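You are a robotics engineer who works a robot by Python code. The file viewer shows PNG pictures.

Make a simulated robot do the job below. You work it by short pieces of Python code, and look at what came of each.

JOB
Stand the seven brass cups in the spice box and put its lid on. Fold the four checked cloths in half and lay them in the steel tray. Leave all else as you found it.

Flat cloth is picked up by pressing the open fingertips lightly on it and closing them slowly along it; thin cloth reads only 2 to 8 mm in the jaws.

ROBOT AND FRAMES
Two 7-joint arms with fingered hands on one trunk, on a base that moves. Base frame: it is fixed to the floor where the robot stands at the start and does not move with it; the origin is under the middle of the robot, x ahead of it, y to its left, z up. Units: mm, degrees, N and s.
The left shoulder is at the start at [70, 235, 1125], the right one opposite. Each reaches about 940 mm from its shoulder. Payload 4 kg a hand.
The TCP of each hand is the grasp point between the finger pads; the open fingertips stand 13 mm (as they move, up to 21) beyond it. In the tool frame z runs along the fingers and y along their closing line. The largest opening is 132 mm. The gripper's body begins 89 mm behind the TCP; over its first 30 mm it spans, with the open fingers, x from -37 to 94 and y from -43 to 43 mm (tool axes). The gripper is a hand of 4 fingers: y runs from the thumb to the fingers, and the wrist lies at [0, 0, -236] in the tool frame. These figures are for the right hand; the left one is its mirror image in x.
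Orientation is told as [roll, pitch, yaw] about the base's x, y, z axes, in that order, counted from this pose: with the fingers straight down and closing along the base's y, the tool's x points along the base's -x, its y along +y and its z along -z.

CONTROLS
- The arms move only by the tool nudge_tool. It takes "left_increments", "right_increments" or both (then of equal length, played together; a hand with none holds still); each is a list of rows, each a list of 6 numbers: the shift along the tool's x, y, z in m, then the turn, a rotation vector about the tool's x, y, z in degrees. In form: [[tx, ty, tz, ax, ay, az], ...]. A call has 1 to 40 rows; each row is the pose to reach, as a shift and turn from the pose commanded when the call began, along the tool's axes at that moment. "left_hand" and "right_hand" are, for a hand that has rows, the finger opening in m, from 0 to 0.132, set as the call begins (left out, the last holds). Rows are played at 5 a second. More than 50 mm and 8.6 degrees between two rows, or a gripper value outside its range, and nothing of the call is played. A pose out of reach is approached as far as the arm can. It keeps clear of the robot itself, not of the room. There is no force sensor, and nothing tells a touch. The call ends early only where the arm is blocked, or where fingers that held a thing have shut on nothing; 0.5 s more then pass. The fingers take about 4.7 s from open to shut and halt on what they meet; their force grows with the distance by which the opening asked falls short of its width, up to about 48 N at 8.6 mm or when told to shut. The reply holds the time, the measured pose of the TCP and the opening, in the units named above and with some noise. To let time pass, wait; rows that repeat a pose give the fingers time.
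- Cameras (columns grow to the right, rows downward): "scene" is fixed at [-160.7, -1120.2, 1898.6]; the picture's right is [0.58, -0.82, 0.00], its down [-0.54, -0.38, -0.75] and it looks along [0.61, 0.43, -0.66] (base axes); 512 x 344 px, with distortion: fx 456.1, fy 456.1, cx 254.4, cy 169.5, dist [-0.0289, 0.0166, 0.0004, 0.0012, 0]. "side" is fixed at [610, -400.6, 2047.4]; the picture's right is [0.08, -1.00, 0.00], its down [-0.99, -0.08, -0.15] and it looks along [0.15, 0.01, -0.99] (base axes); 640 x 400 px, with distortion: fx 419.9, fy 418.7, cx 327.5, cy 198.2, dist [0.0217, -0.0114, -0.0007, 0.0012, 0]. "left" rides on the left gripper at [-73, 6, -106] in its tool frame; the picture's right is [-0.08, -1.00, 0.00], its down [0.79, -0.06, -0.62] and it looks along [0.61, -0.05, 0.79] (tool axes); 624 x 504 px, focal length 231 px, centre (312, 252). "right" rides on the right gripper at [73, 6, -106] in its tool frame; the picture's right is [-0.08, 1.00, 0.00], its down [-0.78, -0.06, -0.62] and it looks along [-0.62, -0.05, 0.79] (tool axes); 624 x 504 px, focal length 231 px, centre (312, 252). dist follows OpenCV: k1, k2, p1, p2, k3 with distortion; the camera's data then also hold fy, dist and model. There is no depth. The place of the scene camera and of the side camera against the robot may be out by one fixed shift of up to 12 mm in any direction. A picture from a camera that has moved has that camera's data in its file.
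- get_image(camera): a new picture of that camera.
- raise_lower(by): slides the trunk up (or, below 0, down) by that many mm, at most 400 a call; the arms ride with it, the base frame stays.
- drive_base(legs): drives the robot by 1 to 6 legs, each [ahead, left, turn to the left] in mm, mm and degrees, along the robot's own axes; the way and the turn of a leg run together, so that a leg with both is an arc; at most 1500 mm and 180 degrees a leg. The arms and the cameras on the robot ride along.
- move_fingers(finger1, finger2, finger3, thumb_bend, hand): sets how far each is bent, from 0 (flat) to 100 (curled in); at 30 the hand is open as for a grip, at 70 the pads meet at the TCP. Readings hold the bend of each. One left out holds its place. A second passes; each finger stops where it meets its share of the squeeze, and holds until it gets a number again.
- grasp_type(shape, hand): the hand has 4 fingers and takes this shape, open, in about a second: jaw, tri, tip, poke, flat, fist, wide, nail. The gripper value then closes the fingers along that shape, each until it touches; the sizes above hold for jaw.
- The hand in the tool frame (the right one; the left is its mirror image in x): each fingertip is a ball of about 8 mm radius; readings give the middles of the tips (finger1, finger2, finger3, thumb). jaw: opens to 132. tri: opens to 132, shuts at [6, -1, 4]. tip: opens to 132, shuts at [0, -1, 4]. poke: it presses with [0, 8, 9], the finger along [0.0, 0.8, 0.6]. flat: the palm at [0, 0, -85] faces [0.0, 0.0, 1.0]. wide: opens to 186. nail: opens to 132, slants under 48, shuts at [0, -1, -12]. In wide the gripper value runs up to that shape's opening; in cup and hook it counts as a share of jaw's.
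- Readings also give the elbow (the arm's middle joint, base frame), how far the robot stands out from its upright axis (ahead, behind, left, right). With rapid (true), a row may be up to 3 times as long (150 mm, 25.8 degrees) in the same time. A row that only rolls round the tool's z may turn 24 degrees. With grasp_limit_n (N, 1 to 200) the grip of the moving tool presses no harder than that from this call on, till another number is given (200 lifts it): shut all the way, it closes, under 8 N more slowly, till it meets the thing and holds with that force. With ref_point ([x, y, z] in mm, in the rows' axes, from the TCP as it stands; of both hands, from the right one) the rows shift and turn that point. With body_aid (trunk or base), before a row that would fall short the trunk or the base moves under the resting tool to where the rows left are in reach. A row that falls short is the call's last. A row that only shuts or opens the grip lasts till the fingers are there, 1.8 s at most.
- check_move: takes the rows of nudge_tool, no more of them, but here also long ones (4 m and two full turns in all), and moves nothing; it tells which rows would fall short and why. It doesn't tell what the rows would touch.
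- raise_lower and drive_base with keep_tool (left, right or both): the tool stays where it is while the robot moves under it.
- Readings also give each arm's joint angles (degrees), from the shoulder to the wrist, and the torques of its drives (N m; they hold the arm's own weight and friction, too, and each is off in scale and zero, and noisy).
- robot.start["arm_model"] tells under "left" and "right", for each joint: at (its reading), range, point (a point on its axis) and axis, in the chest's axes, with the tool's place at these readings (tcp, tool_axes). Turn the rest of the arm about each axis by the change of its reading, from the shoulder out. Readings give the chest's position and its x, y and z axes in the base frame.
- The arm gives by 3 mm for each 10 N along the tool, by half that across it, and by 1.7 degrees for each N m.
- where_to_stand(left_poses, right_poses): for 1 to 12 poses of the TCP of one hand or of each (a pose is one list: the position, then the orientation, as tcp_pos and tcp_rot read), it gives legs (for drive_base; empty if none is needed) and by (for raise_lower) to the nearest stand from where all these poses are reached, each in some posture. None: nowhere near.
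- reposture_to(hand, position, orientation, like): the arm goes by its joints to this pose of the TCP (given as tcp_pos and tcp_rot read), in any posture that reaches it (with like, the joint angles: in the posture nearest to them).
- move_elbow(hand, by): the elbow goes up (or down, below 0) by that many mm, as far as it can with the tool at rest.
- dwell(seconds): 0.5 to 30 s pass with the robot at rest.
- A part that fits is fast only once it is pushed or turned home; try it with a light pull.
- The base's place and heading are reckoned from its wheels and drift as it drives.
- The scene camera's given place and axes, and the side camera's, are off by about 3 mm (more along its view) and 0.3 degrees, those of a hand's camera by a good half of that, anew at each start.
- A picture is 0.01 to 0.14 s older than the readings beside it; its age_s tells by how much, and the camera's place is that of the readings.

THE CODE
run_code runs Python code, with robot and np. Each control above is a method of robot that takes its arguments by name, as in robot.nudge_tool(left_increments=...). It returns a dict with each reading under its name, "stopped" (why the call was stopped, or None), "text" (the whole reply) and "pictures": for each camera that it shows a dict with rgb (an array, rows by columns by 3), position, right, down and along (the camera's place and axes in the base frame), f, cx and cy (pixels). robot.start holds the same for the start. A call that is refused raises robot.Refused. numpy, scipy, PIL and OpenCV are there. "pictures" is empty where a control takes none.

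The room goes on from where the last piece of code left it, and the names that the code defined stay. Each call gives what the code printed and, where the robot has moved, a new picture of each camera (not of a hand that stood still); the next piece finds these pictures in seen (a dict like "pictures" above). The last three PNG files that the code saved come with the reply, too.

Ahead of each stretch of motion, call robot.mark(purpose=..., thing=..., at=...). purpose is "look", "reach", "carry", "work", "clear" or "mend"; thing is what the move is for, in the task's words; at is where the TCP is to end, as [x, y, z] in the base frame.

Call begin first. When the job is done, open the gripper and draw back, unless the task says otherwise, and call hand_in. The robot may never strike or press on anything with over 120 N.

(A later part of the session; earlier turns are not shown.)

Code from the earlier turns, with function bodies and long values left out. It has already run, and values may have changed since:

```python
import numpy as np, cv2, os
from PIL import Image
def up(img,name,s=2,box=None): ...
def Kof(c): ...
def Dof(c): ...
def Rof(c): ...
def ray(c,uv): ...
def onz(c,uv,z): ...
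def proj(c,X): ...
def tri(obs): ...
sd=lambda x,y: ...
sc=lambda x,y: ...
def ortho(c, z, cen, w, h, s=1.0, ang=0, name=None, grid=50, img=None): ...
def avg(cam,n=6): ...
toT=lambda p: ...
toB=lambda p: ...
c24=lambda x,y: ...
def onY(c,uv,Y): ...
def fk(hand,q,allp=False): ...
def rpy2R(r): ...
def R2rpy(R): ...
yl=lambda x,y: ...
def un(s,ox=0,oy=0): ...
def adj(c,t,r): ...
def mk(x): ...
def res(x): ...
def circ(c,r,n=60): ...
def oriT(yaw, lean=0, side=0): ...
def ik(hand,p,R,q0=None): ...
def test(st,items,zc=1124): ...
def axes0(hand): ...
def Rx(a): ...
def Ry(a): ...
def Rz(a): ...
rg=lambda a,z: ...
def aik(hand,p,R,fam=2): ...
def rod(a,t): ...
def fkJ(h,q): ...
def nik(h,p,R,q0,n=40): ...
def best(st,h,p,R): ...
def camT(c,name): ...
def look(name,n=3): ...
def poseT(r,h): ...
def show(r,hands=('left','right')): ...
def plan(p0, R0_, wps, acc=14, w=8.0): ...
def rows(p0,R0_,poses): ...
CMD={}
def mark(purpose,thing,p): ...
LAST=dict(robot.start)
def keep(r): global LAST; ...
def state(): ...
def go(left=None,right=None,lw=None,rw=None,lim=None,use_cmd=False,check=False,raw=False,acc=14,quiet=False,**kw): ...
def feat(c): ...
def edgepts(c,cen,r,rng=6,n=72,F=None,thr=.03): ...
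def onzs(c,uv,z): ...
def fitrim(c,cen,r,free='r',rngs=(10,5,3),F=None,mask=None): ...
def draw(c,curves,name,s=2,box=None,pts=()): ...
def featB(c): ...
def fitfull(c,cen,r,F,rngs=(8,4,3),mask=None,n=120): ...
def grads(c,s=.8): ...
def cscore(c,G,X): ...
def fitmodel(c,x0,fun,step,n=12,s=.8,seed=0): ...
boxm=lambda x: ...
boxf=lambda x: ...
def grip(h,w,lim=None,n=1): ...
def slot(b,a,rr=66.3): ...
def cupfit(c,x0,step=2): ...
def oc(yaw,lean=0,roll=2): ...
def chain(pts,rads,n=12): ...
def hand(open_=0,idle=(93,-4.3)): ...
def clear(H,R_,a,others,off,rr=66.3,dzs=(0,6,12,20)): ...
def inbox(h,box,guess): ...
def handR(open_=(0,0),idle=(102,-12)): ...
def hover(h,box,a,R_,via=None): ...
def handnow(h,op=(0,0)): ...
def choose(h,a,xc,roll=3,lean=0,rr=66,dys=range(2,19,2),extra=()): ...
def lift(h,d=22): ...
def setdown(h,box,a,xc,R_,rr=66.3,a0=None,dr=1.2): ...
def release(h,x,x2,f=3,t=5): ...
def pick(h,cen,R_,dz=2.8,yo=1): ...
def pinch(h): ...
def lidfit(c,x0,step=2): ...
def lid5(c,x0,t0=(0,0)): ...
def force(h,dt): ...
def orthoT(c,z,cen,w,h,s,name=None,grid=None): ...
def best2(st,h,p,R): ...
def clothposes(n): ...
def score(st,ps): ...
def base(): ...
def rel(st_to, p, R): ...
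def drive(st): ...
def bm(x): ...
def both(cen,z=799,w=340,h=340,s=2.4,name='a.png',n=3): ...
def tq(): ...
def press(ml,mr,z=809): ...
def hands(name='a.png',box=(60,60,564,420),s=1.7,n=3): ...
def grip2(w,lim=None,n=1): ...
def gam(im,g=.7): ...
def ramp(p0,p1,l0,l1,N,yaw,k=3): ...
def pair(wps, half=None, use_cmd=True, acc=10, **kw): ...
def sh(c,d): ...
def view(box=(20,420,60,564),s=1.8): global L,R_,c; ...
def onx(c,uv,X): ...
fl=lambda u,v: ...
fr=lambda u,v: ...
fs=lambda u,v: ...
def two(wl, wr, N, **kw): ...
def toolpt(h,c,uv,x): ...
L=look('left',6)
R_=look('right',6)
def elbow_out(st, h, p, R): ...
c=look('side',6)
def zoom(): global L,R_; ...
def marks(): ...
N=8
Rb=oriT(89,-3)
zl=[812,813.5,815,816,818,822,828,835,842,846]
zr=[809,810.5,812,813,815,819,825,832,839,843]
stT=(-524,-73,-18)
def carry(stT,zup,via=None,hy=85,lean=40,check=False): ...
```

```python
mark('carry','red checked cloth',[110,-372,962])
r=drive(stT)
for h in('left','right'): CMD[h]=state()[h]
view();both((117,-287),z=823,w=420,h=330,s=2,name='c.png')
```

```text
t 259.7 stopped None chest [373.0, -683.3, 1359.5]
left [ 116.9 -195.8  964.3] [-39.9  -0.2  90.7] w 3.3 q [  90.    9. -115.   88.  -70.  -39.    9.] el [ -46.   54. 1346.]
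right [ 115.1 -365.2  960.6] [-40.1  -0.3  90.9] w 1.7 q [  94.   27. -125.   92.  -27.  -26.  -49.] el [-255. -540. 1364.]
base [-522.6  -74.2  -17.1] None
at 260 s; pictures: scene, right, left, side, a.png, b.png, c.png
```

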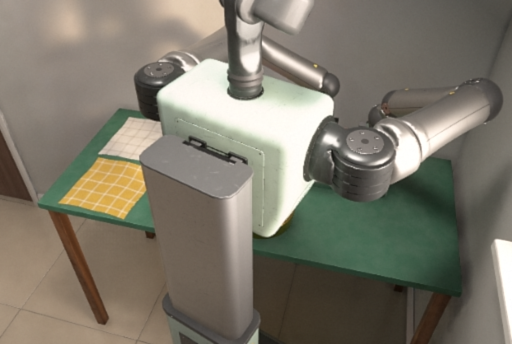

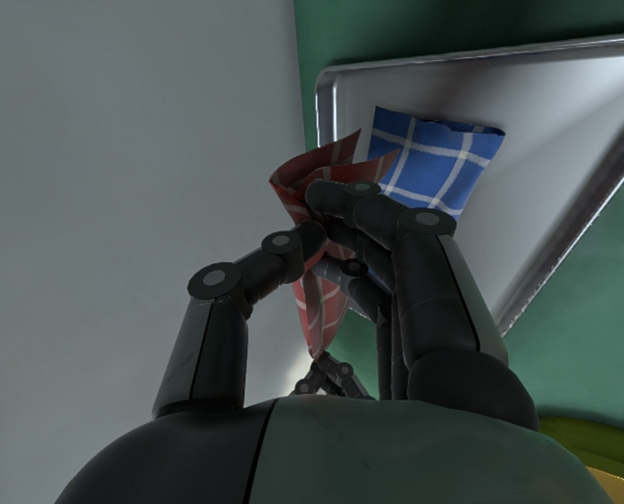

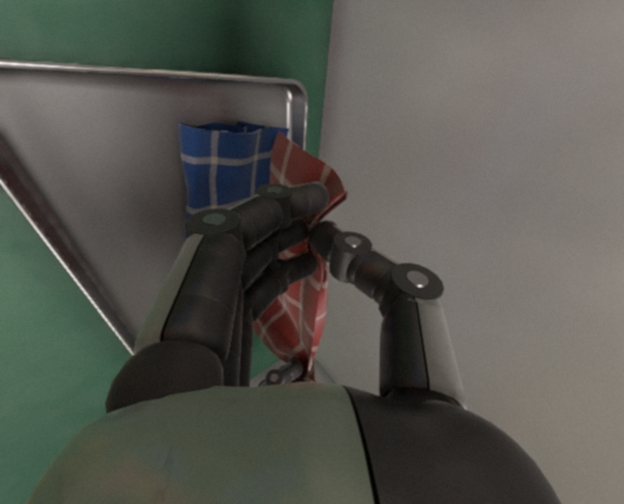

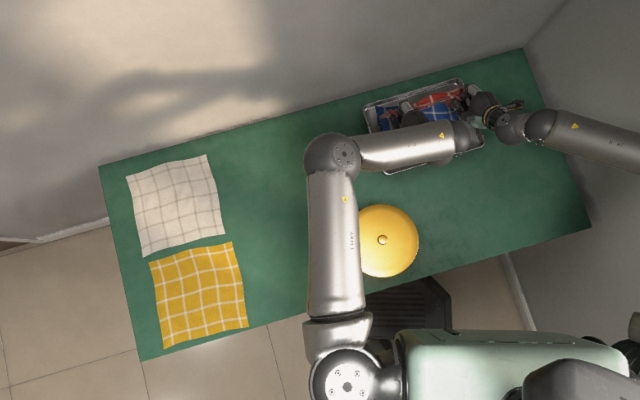

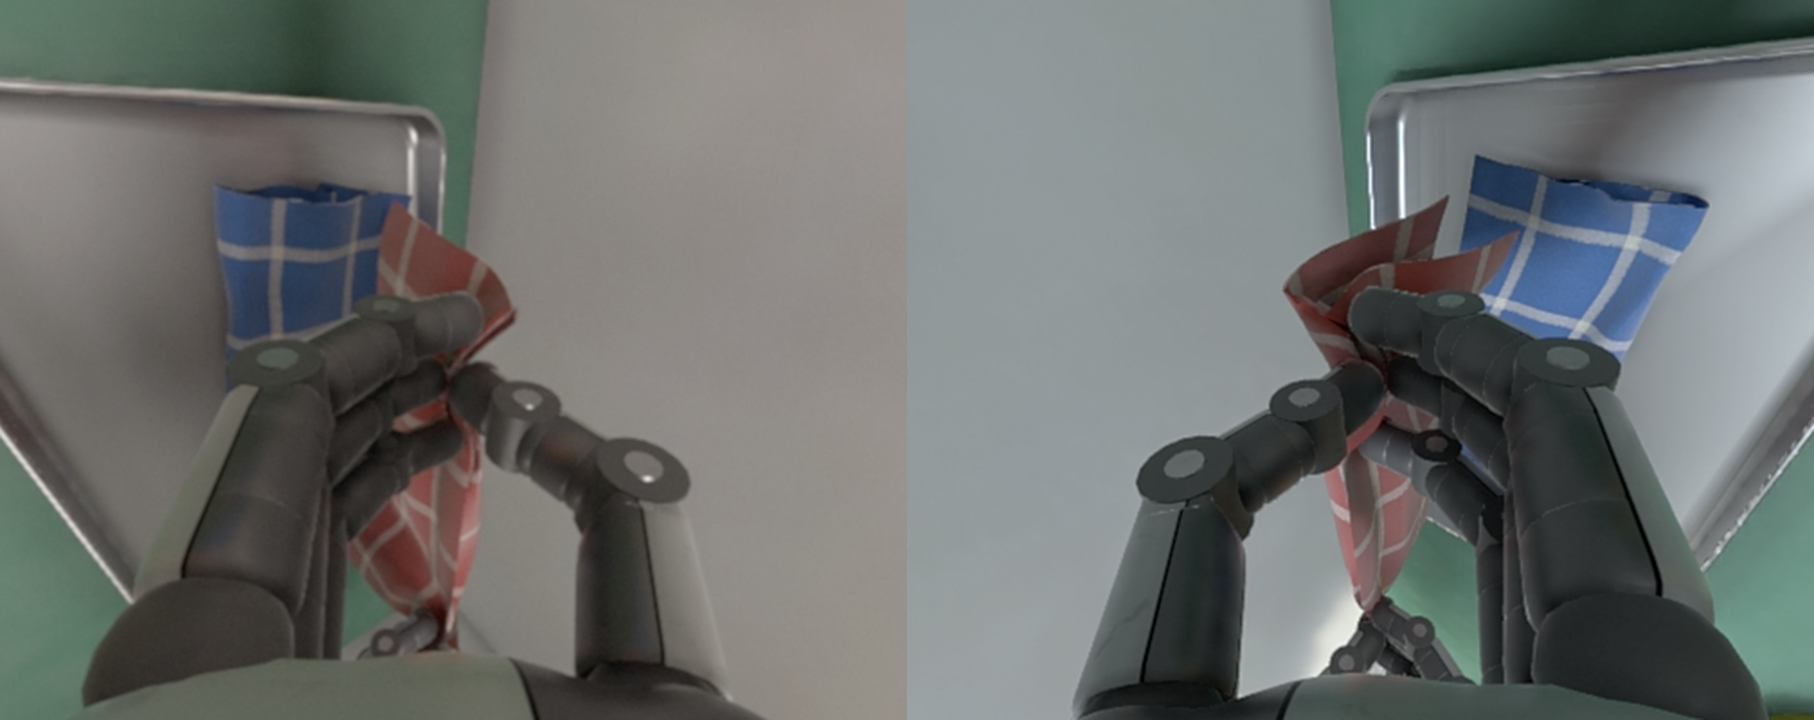

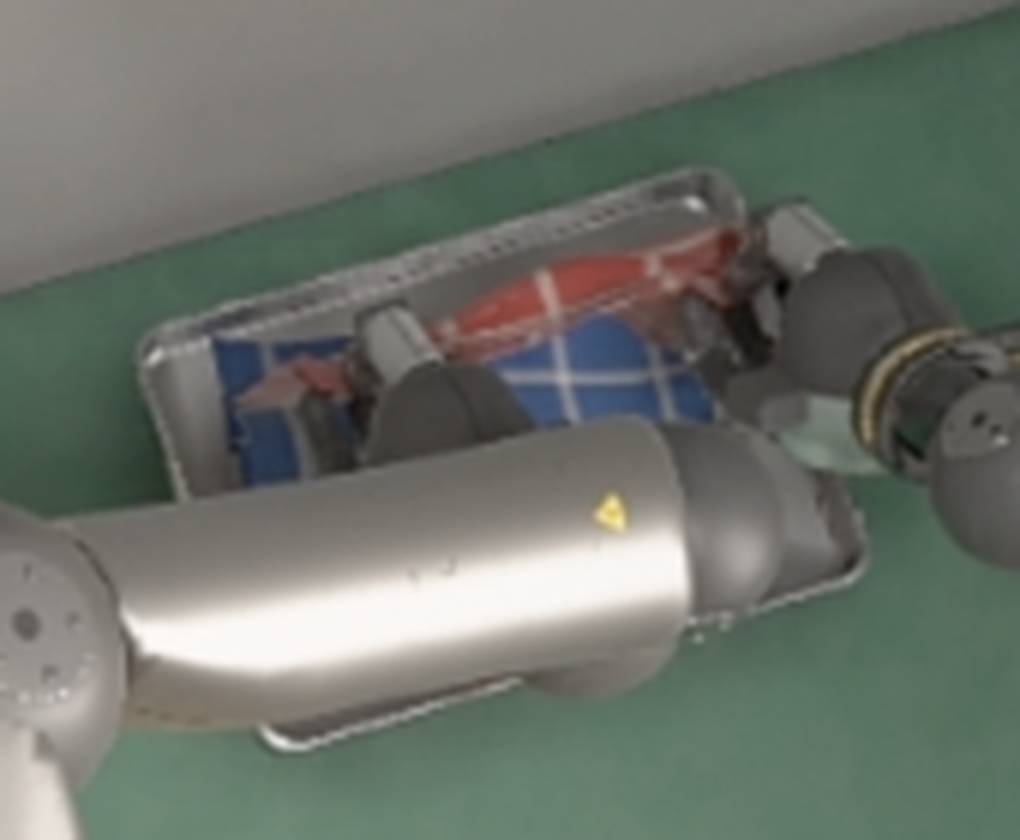

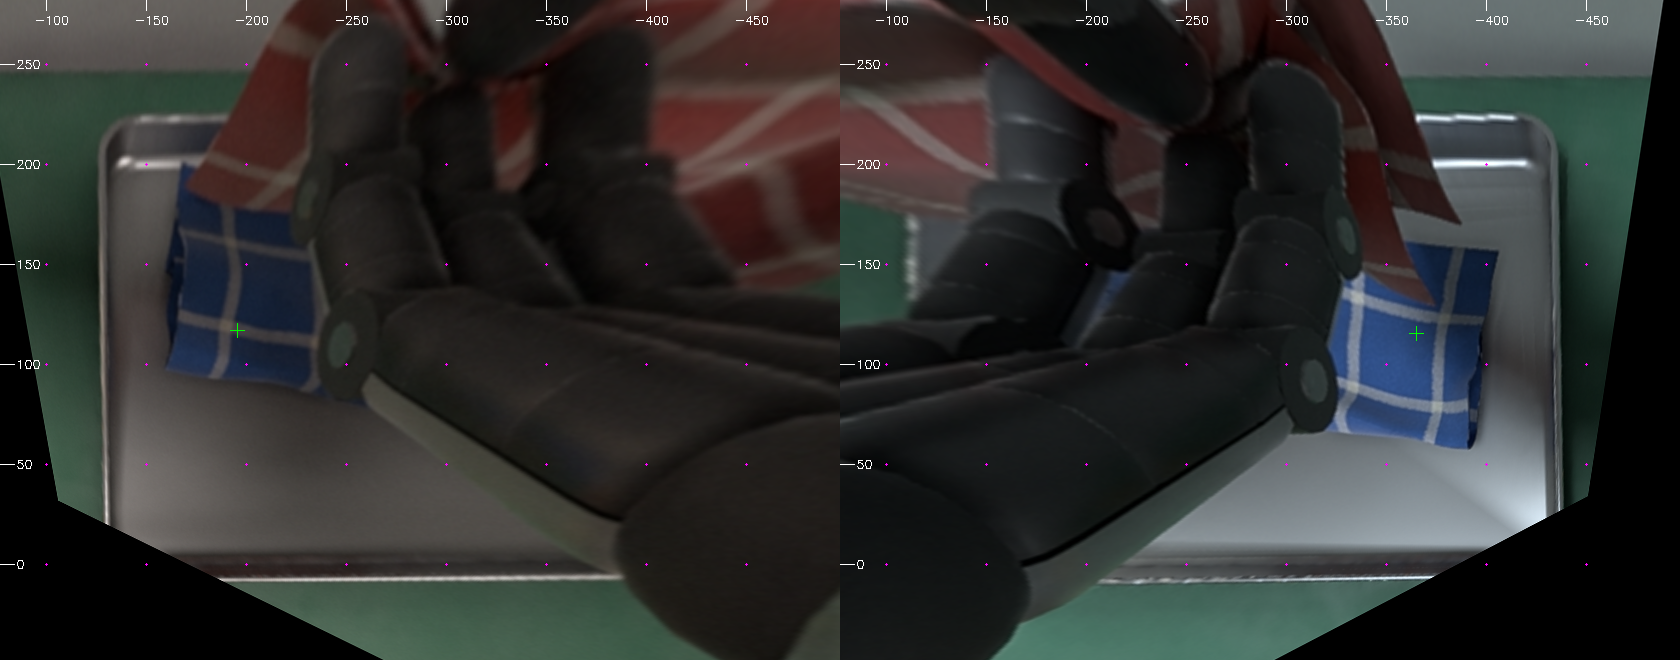

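```python
cs=sh(c,[-2,-8,0])
print('near L',tri([(L,fl(398,202)),(cs,fs(235,405))]))
for X in (120,130,140,150):
    print(X,'R near',onx(R_,fr(1518,232),X).round(),onx(R_,fr(1478,250),X).round(),onx(R_,fr(1388,265),X).round(),'far',onx(R_,fr(1447,197),X+15).round(),onx(R_,fr(1400,218),X+15).round())
for z in(855,870,885): print(onz(cs,fs(500,362),z).round(),onz(cs,fs(600,318),z).round(),onz(cs,fs(670,345),z).round())
up(np.hstack([gam(L['rgb'][110:400,220:380],.5),gam(R_['rgb'][110:400,250:410],.5)]),'a.png',4.5);
```

```text
near L (array([ 155.5, -156.6,  876.9]), [2.1, 2.1])
120 R near [ 120. -380.  847.] [ 120. -383.  884.] [ 120. -394.  942.] far [ 135. -400.  884.] [ 135. -400.  915.]
130 R near [ 130. -373.  821.] [ 130. -376.  864.] [ 130. -389.  929.] far [ 145. -396.  867.] [ 145. -396.  901.]
140 R near [ 140. -365.  795.] [ 140. -369.  843.] [ 140. -383.  916.] far [ 155. -392.  850.] [ 155. -392.  887.]
150 R near [ 150. -358.  770.] [ 150. -362.  822.] [ 150. -378.  903.] far [ 165. -388.  833.] [ 165. -388.  873.]
[ 146. -291.  855.] [ 154. -345.  855.] [ 131. -374.  855.]
[ 142. -286.  870.] [ 150. -339.  870.] [ 127. -368.  870.]
[ 138. -281.  885.] [ 145. -334.  885.] [ 123. -362.  885.]
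at 260 s; pictures: a.png
```

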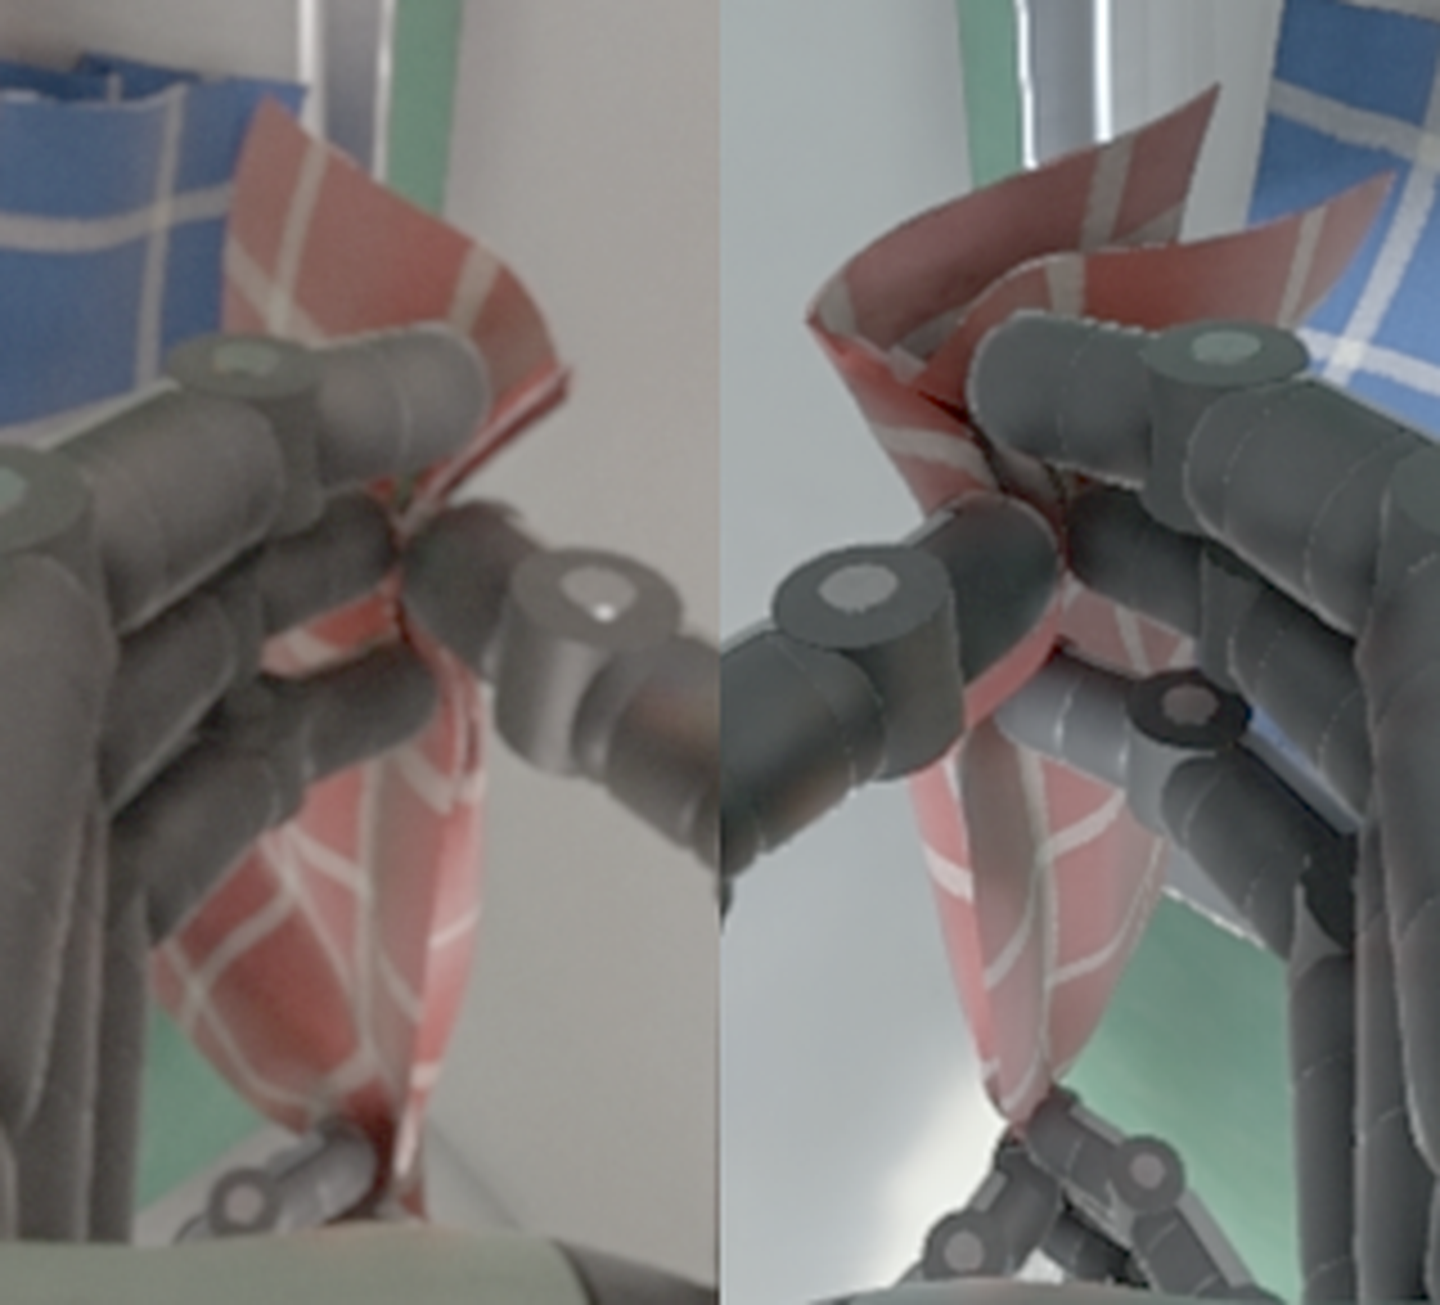

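```python
Y0=-282
w=[([172,Y0,925],oriT(90,55),26,14),([168,Y0,899],None,13,8),([126,Y0,879],None,15,18),([76,Y0,840],oriT(90,46),15)]
pair(w,half=[0.5,85,1.5],check=True)
mark('carry','red checked cloth',[76,-367,839])
r=pair(w,half=[0.5,85,1.5])
def top(name='b.png',d=(-2,-8,0)):
    global c
    c=look('side',6);o=orthoT(sh(c,list(d)),810,(120,-287),350,260,3.6,None,50);Image.fromarray(gam(np.asarray(o),.6)).save(name)
view();top()
```

```text
15 every row is in reach
left fingertips at the last pose, as now bent (base frame): [[962.0, -563.0, 839.0], [968.0, -586.0, 830.0], [979.0, -606.0, 837.0], [976.0, -583.0, 846.0]]
right fingertips at the last pose, as now bent (base frame): [[1036.0, -767.0, 832.0], [1024.0, -747.0, 824.0], [1021.0, -724.0, 834.0], [1031.0, -744.0, 840.0]]
rows 15
t 263.5 stopped None chest [372.5, -681.6, 1359.5]
left [  76.4 -196.1  840.9] [-45.9   0.1  90.2] w 3.3 q [  73.    4. -120.   78.  -60.  -57.    5.] el [ -73.   34. 1242.]
right [  75.8 -364.8  838.1] [-46.2   0.   90.2] w 1.7 q [  73.   30. -123.   87.   -3.  -37.  -71.] el [-286. -548. 1250.]
at 263 s; pictures: scene, right, left, side, a.png, b.png
```

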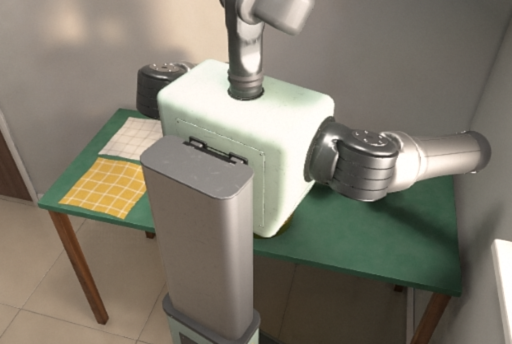

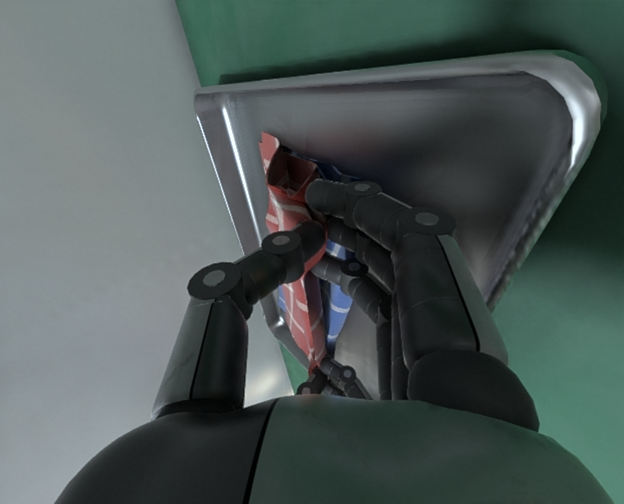

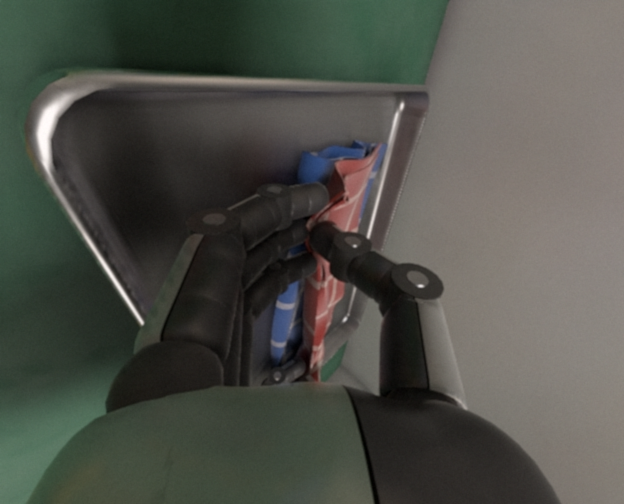

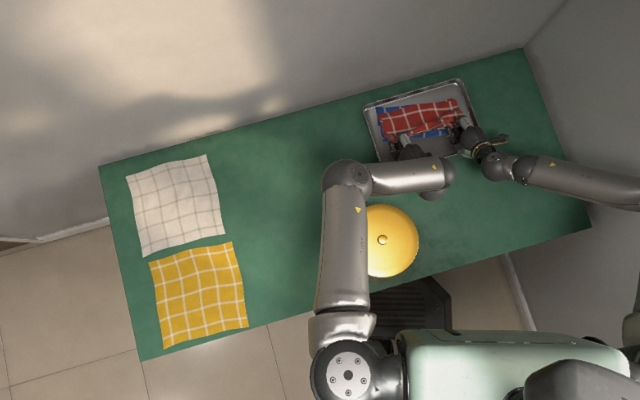

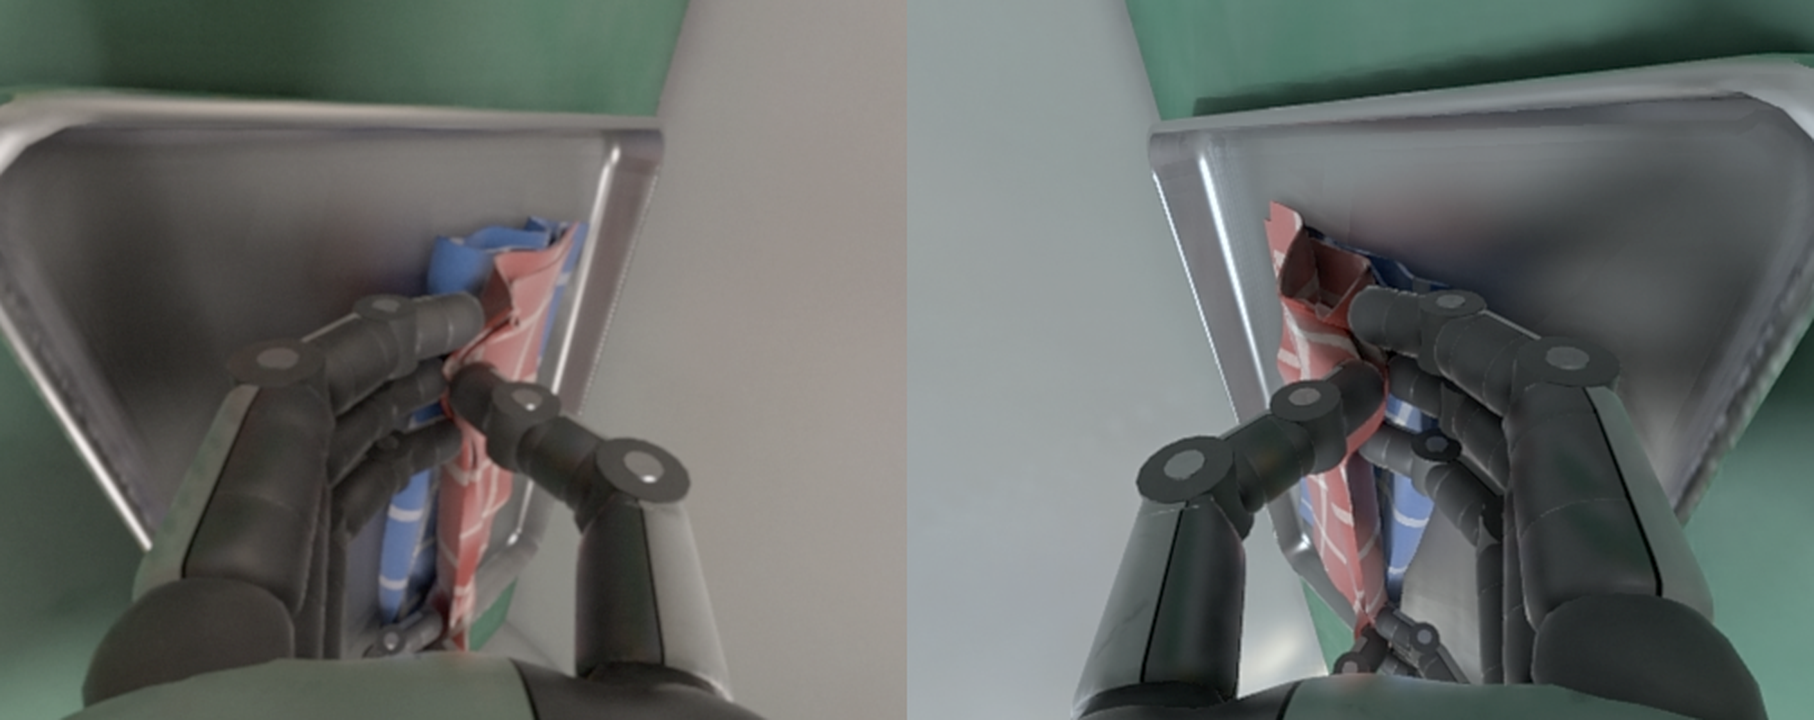

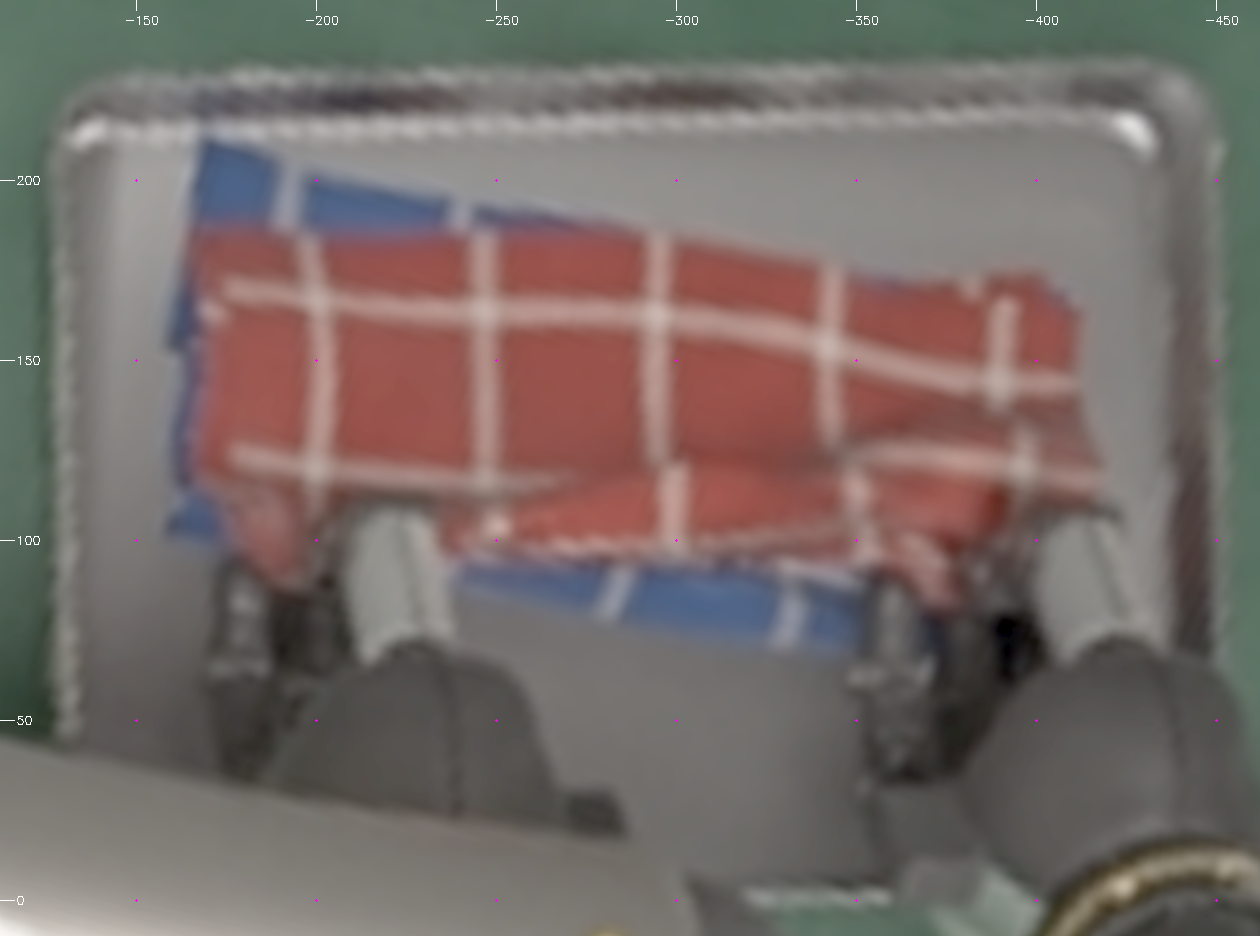

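```python
r=pair([([61,Y0,838],oriT(90,40),8)],half=[2,85,1.5])
mark('clear','red checked cloth',[20,-367,900])
r=pair([([58,Y0,842],None,2.2,1),([44,Y0,848],None,8,6),([22,Y0,900],oriT(90,30),22)],lw=24,rw=24)
view();top()
```

```text
rows 4
t 264.6 stopped None chest [372.4, -681.5, 1359.4]
left [  63.8 -195.9  839.2] [-40.3   0.2  90. ] w 3.3 q [  74.    6. -118.   80.  -61.  -52.    4.] el [ -69.   42. 1247.]
right [  59.2 -364.8  836.4] [-40.1   0.1  90.2] w 1.7 q [  74.   31. -120.   89.  -14.  -35.  -66.] el [-286. -552. 1258.]
rows 10
t 267.7 stopped None chest [372.4, -681.3, 1359.9]
left [  25.  -194.3  901.8] [-30.   0.  90.] w 24.1 q [  81.    8. -112.   92.  -74.  -39.   14.] el [ -52.   53. 1297.]
right [  21.3 -364.2  899.6] [-30.2   0.   90.2] w 25.1 q [  82.   35. -113.  100.  -39.  -32.  -53.] el [-291. -572. 1305.]
at 268 s; pictures: scene, right, left, side, a.png, b.png
```

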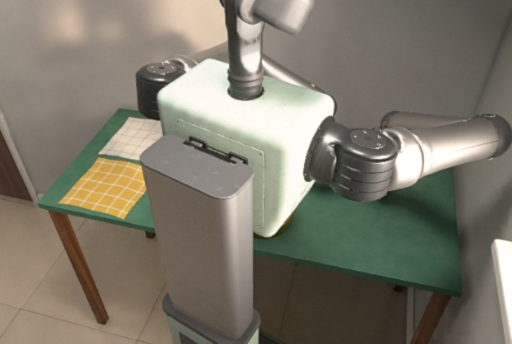

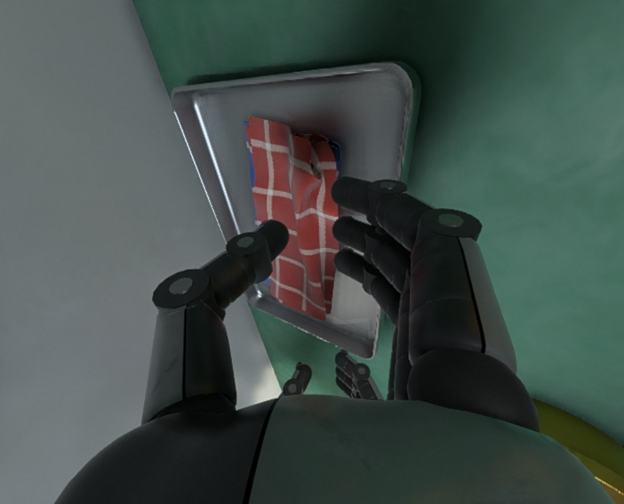

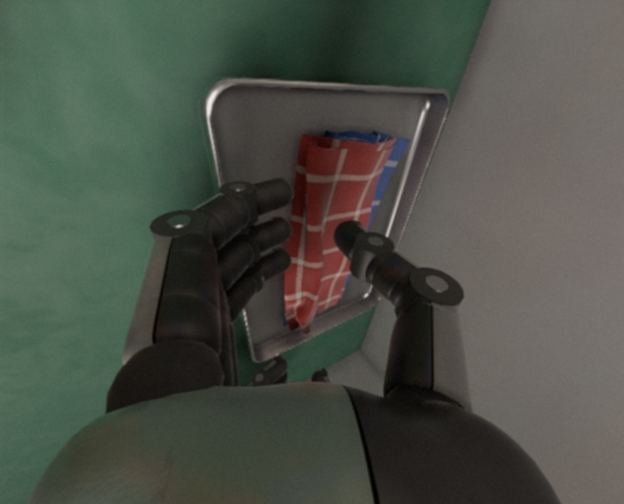

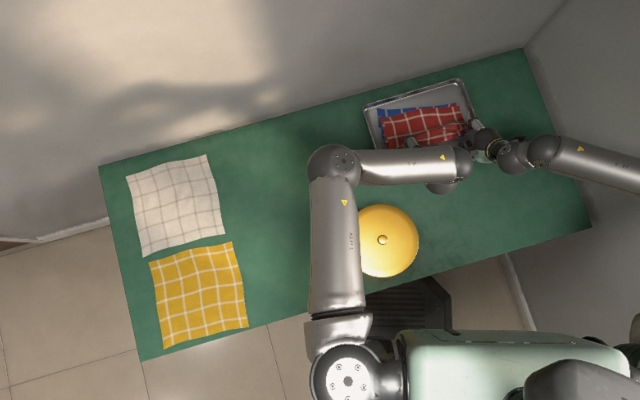

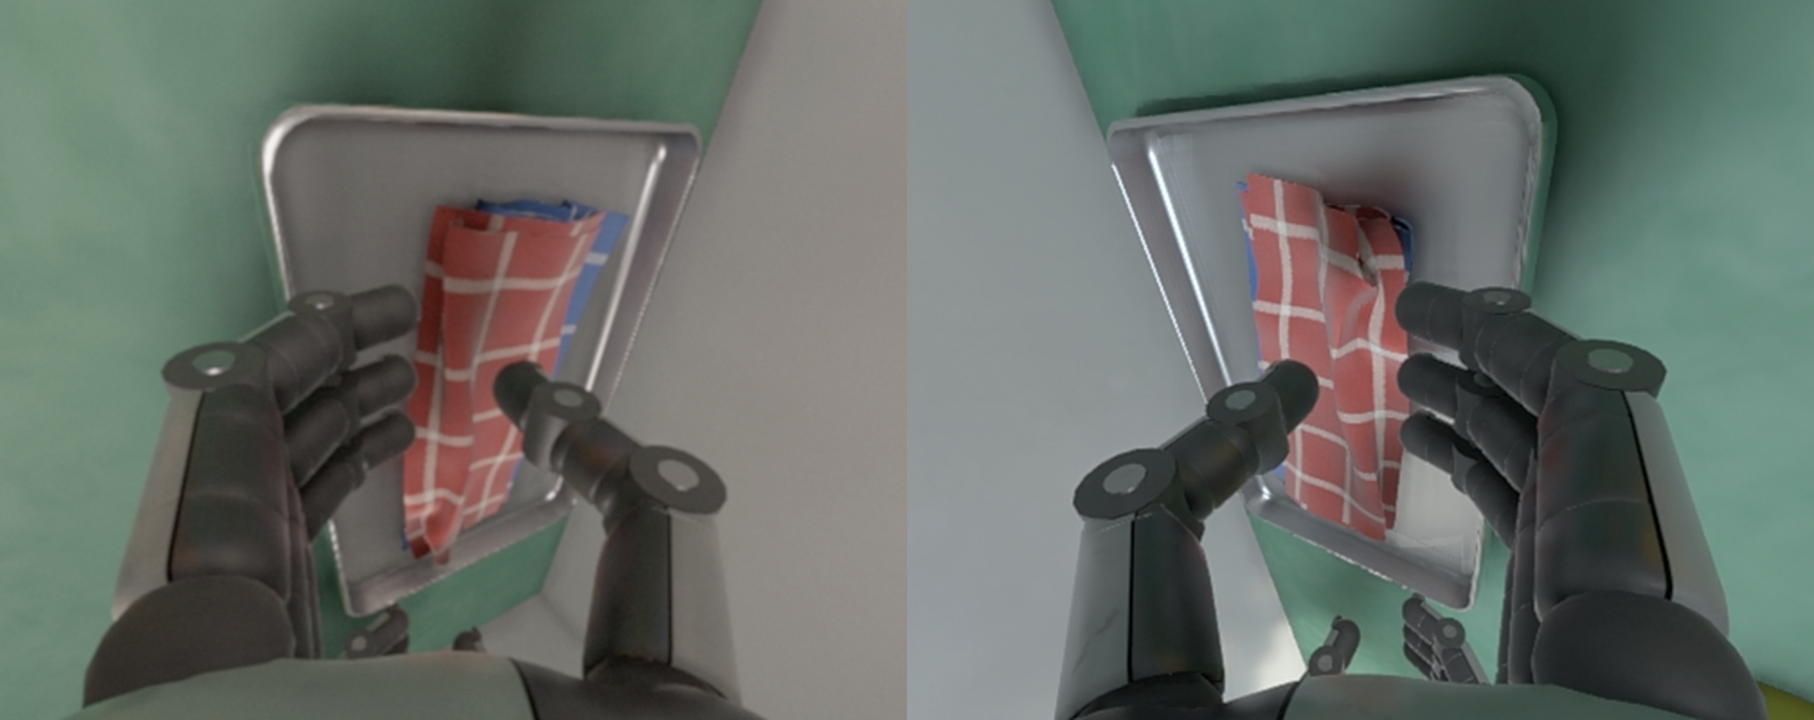

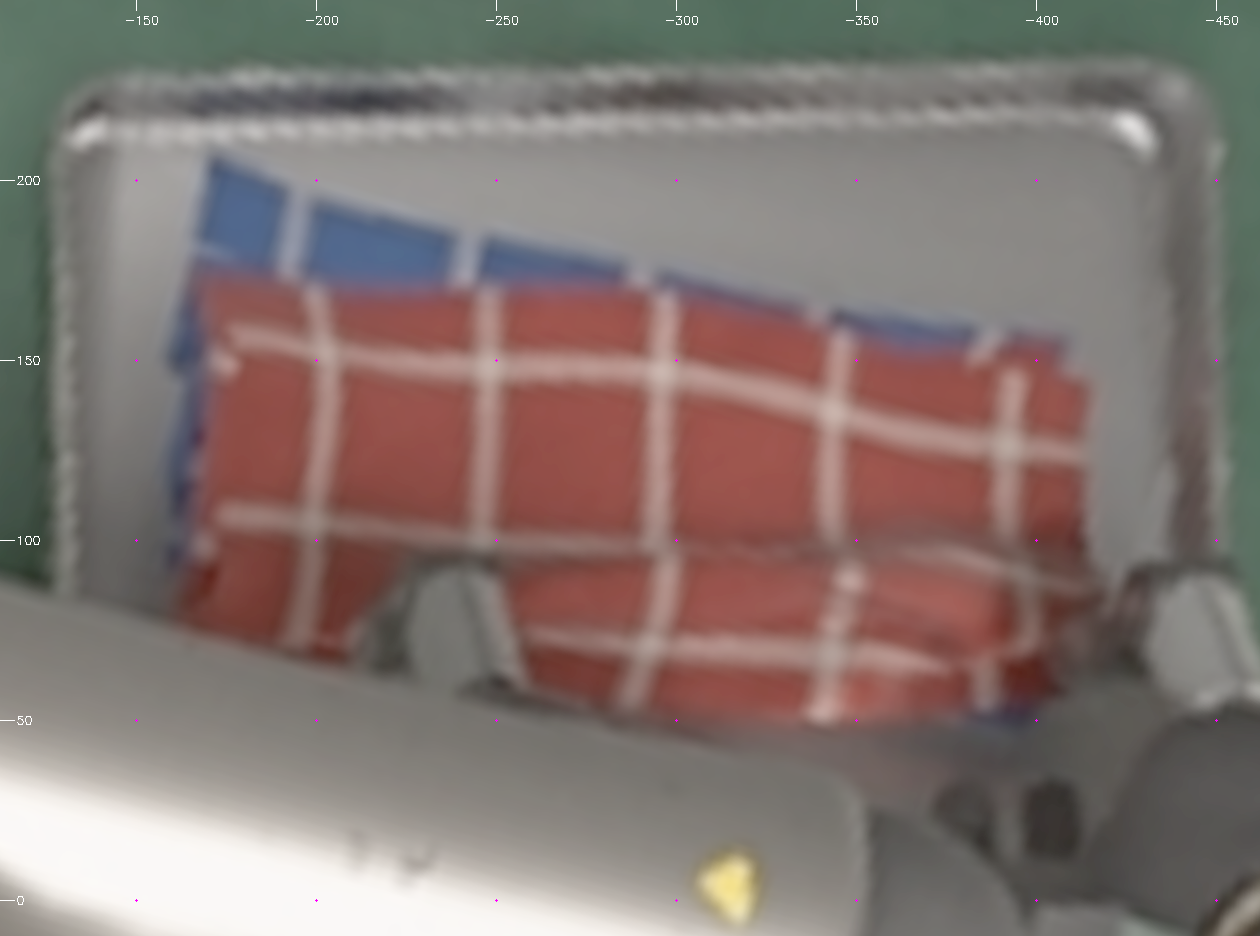

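```python
L=look('left',6);R_=look('right',6)
up(np.hstack([gam(L['rgb'][115:345,270:420],.6),gam(R_['rgb'][100:330,225:365],.6)]),'a.png',5.5)
both((110,-285),z=815,w=300,h=200,s=3,name='b.png')
```

```text
at 268 s; pictures: a.png, b.png
```

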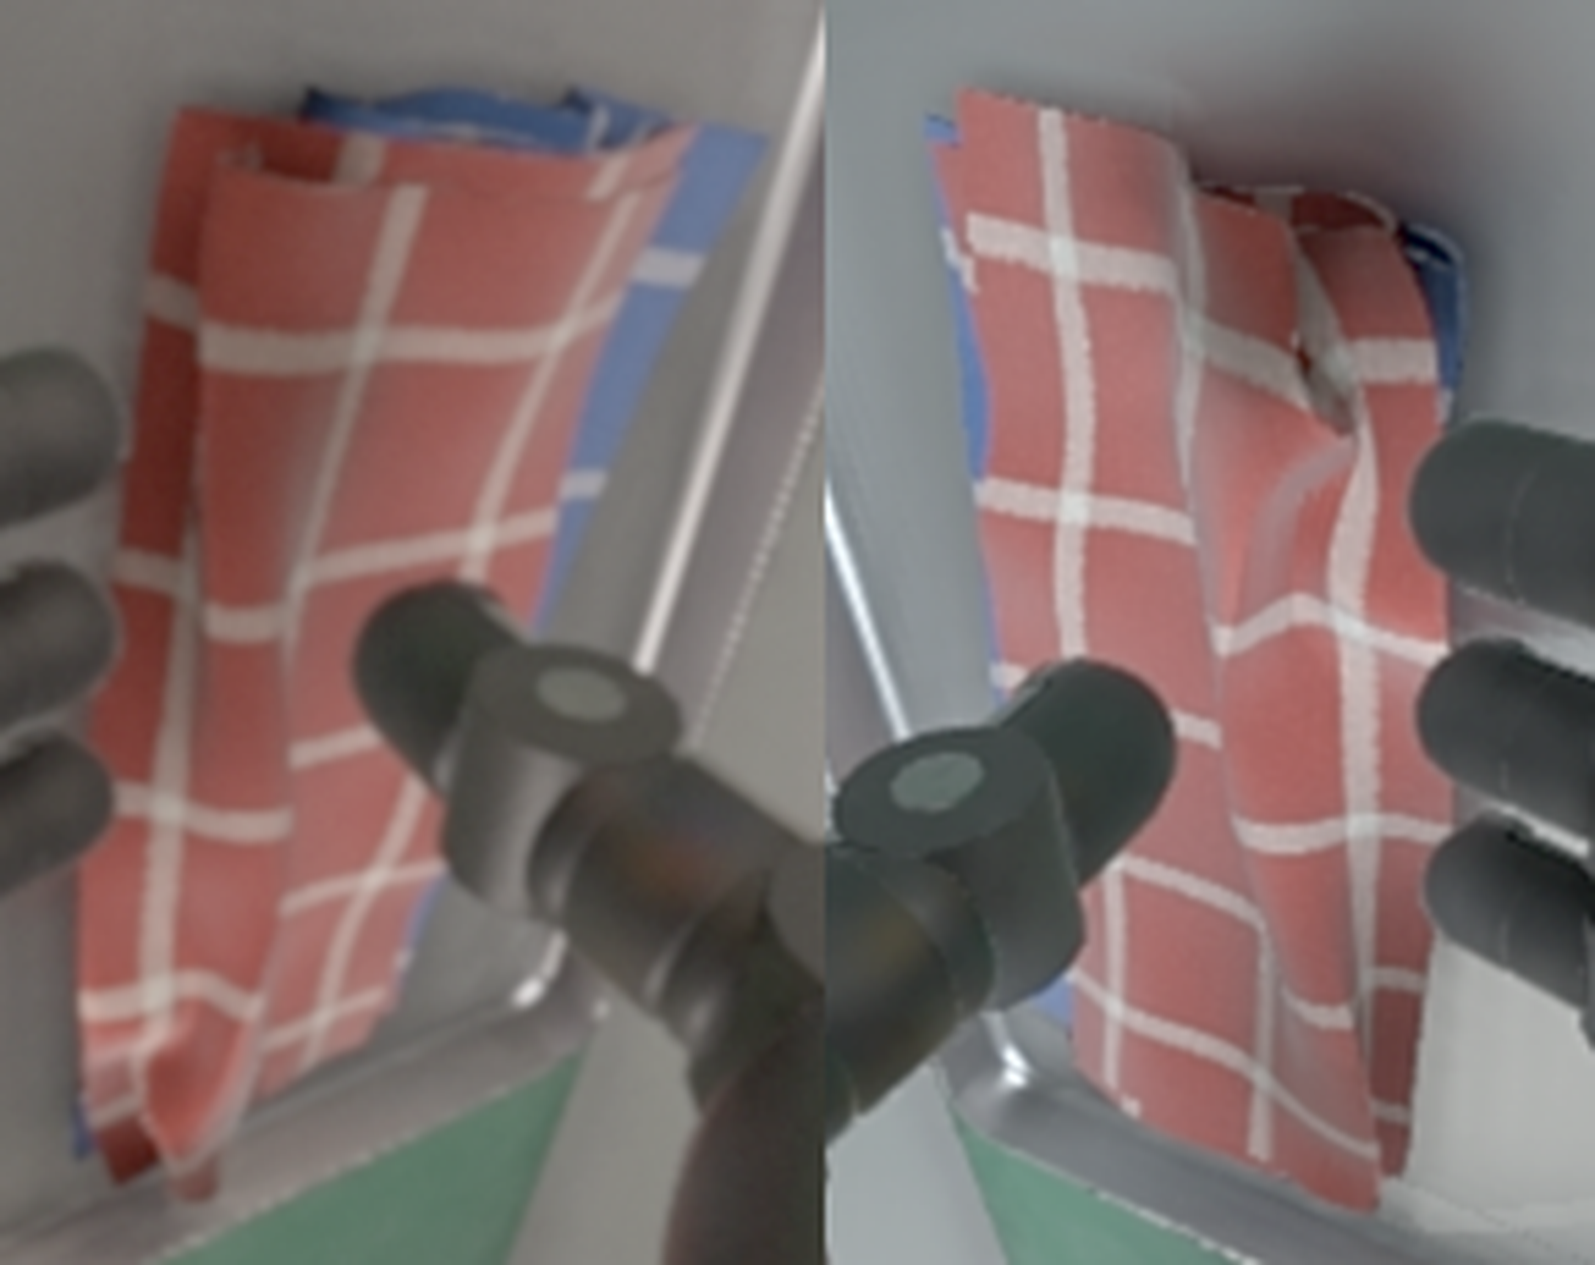

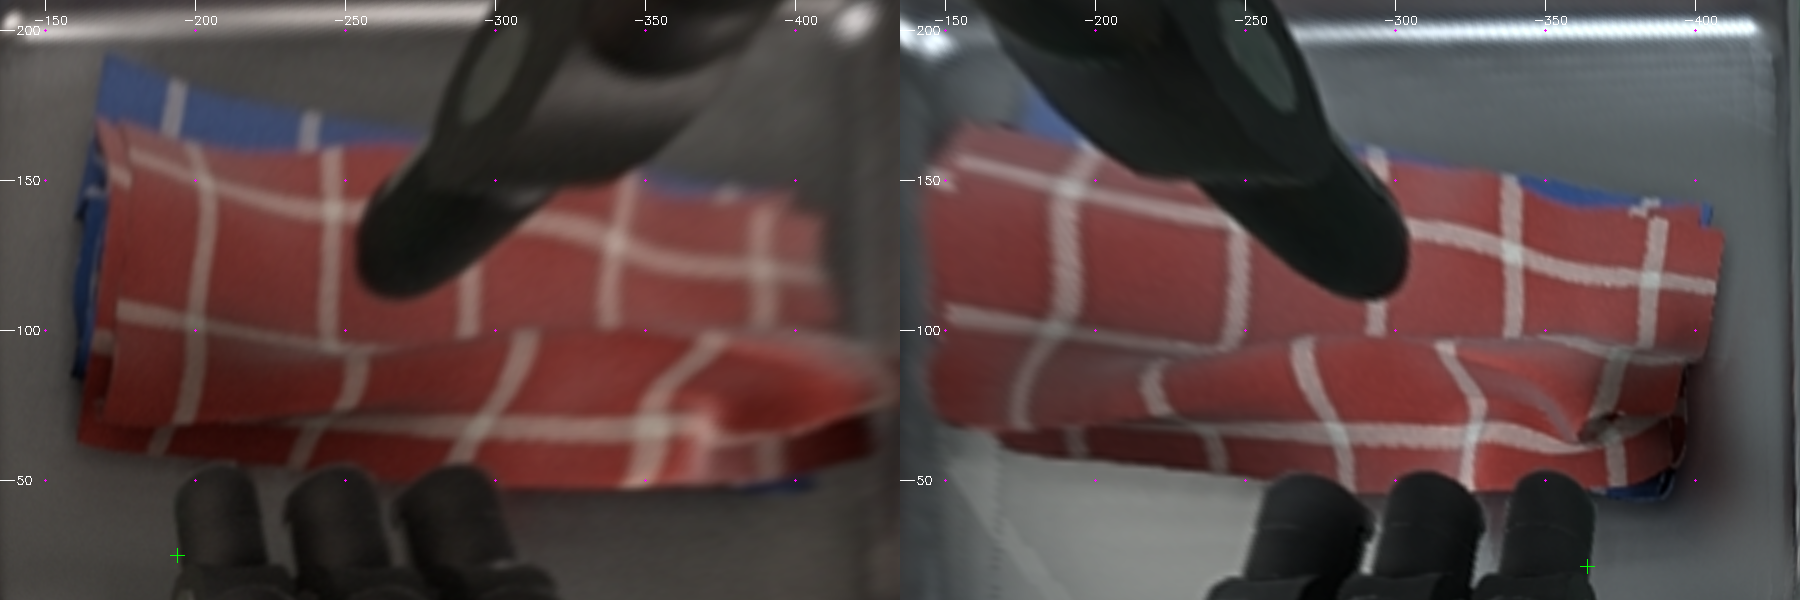

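```python
stY=(-524,293,0);Rb=oriT(88,-1.2)
pl,Rl=rel(stY,[-180,578,905],Rb);print(pl)
mark('work','smooth the red checked cloth',[62,-352,850])
r=go(left=[([0,-110,925],oriT(85,18),25,40),(pl,Rl,30)],right=[([100,-352,885],None,28,20),([132,-352,858],None,22,10),([126,-352,844],None,10,5),([68,-352,847],None,9,5),([50,-352,895],None,20)],lw=56)
view();top()
```

```text
[-110.1   97.6  905. ]
rows 18
t 272.4 stopped None chest [371.5, -679.3, 1360.4]
left [-110.5   97.9  903.8] [ 1.1  0.2 71. ] w 55.1 q [  88.   61. -119.  128.  -65.  -19.  -29.] el [-117.  354. 1337.]
right [  49.9 -352.7  894.8] [-30.    0.1  90.2] w 25.1 q [  82.   30. -113.   93.  -39.  -29.  -53.] el [-271. -551. 1303.]
at 272 s; pictures: scene, right, left, side, a.png, b.png
```

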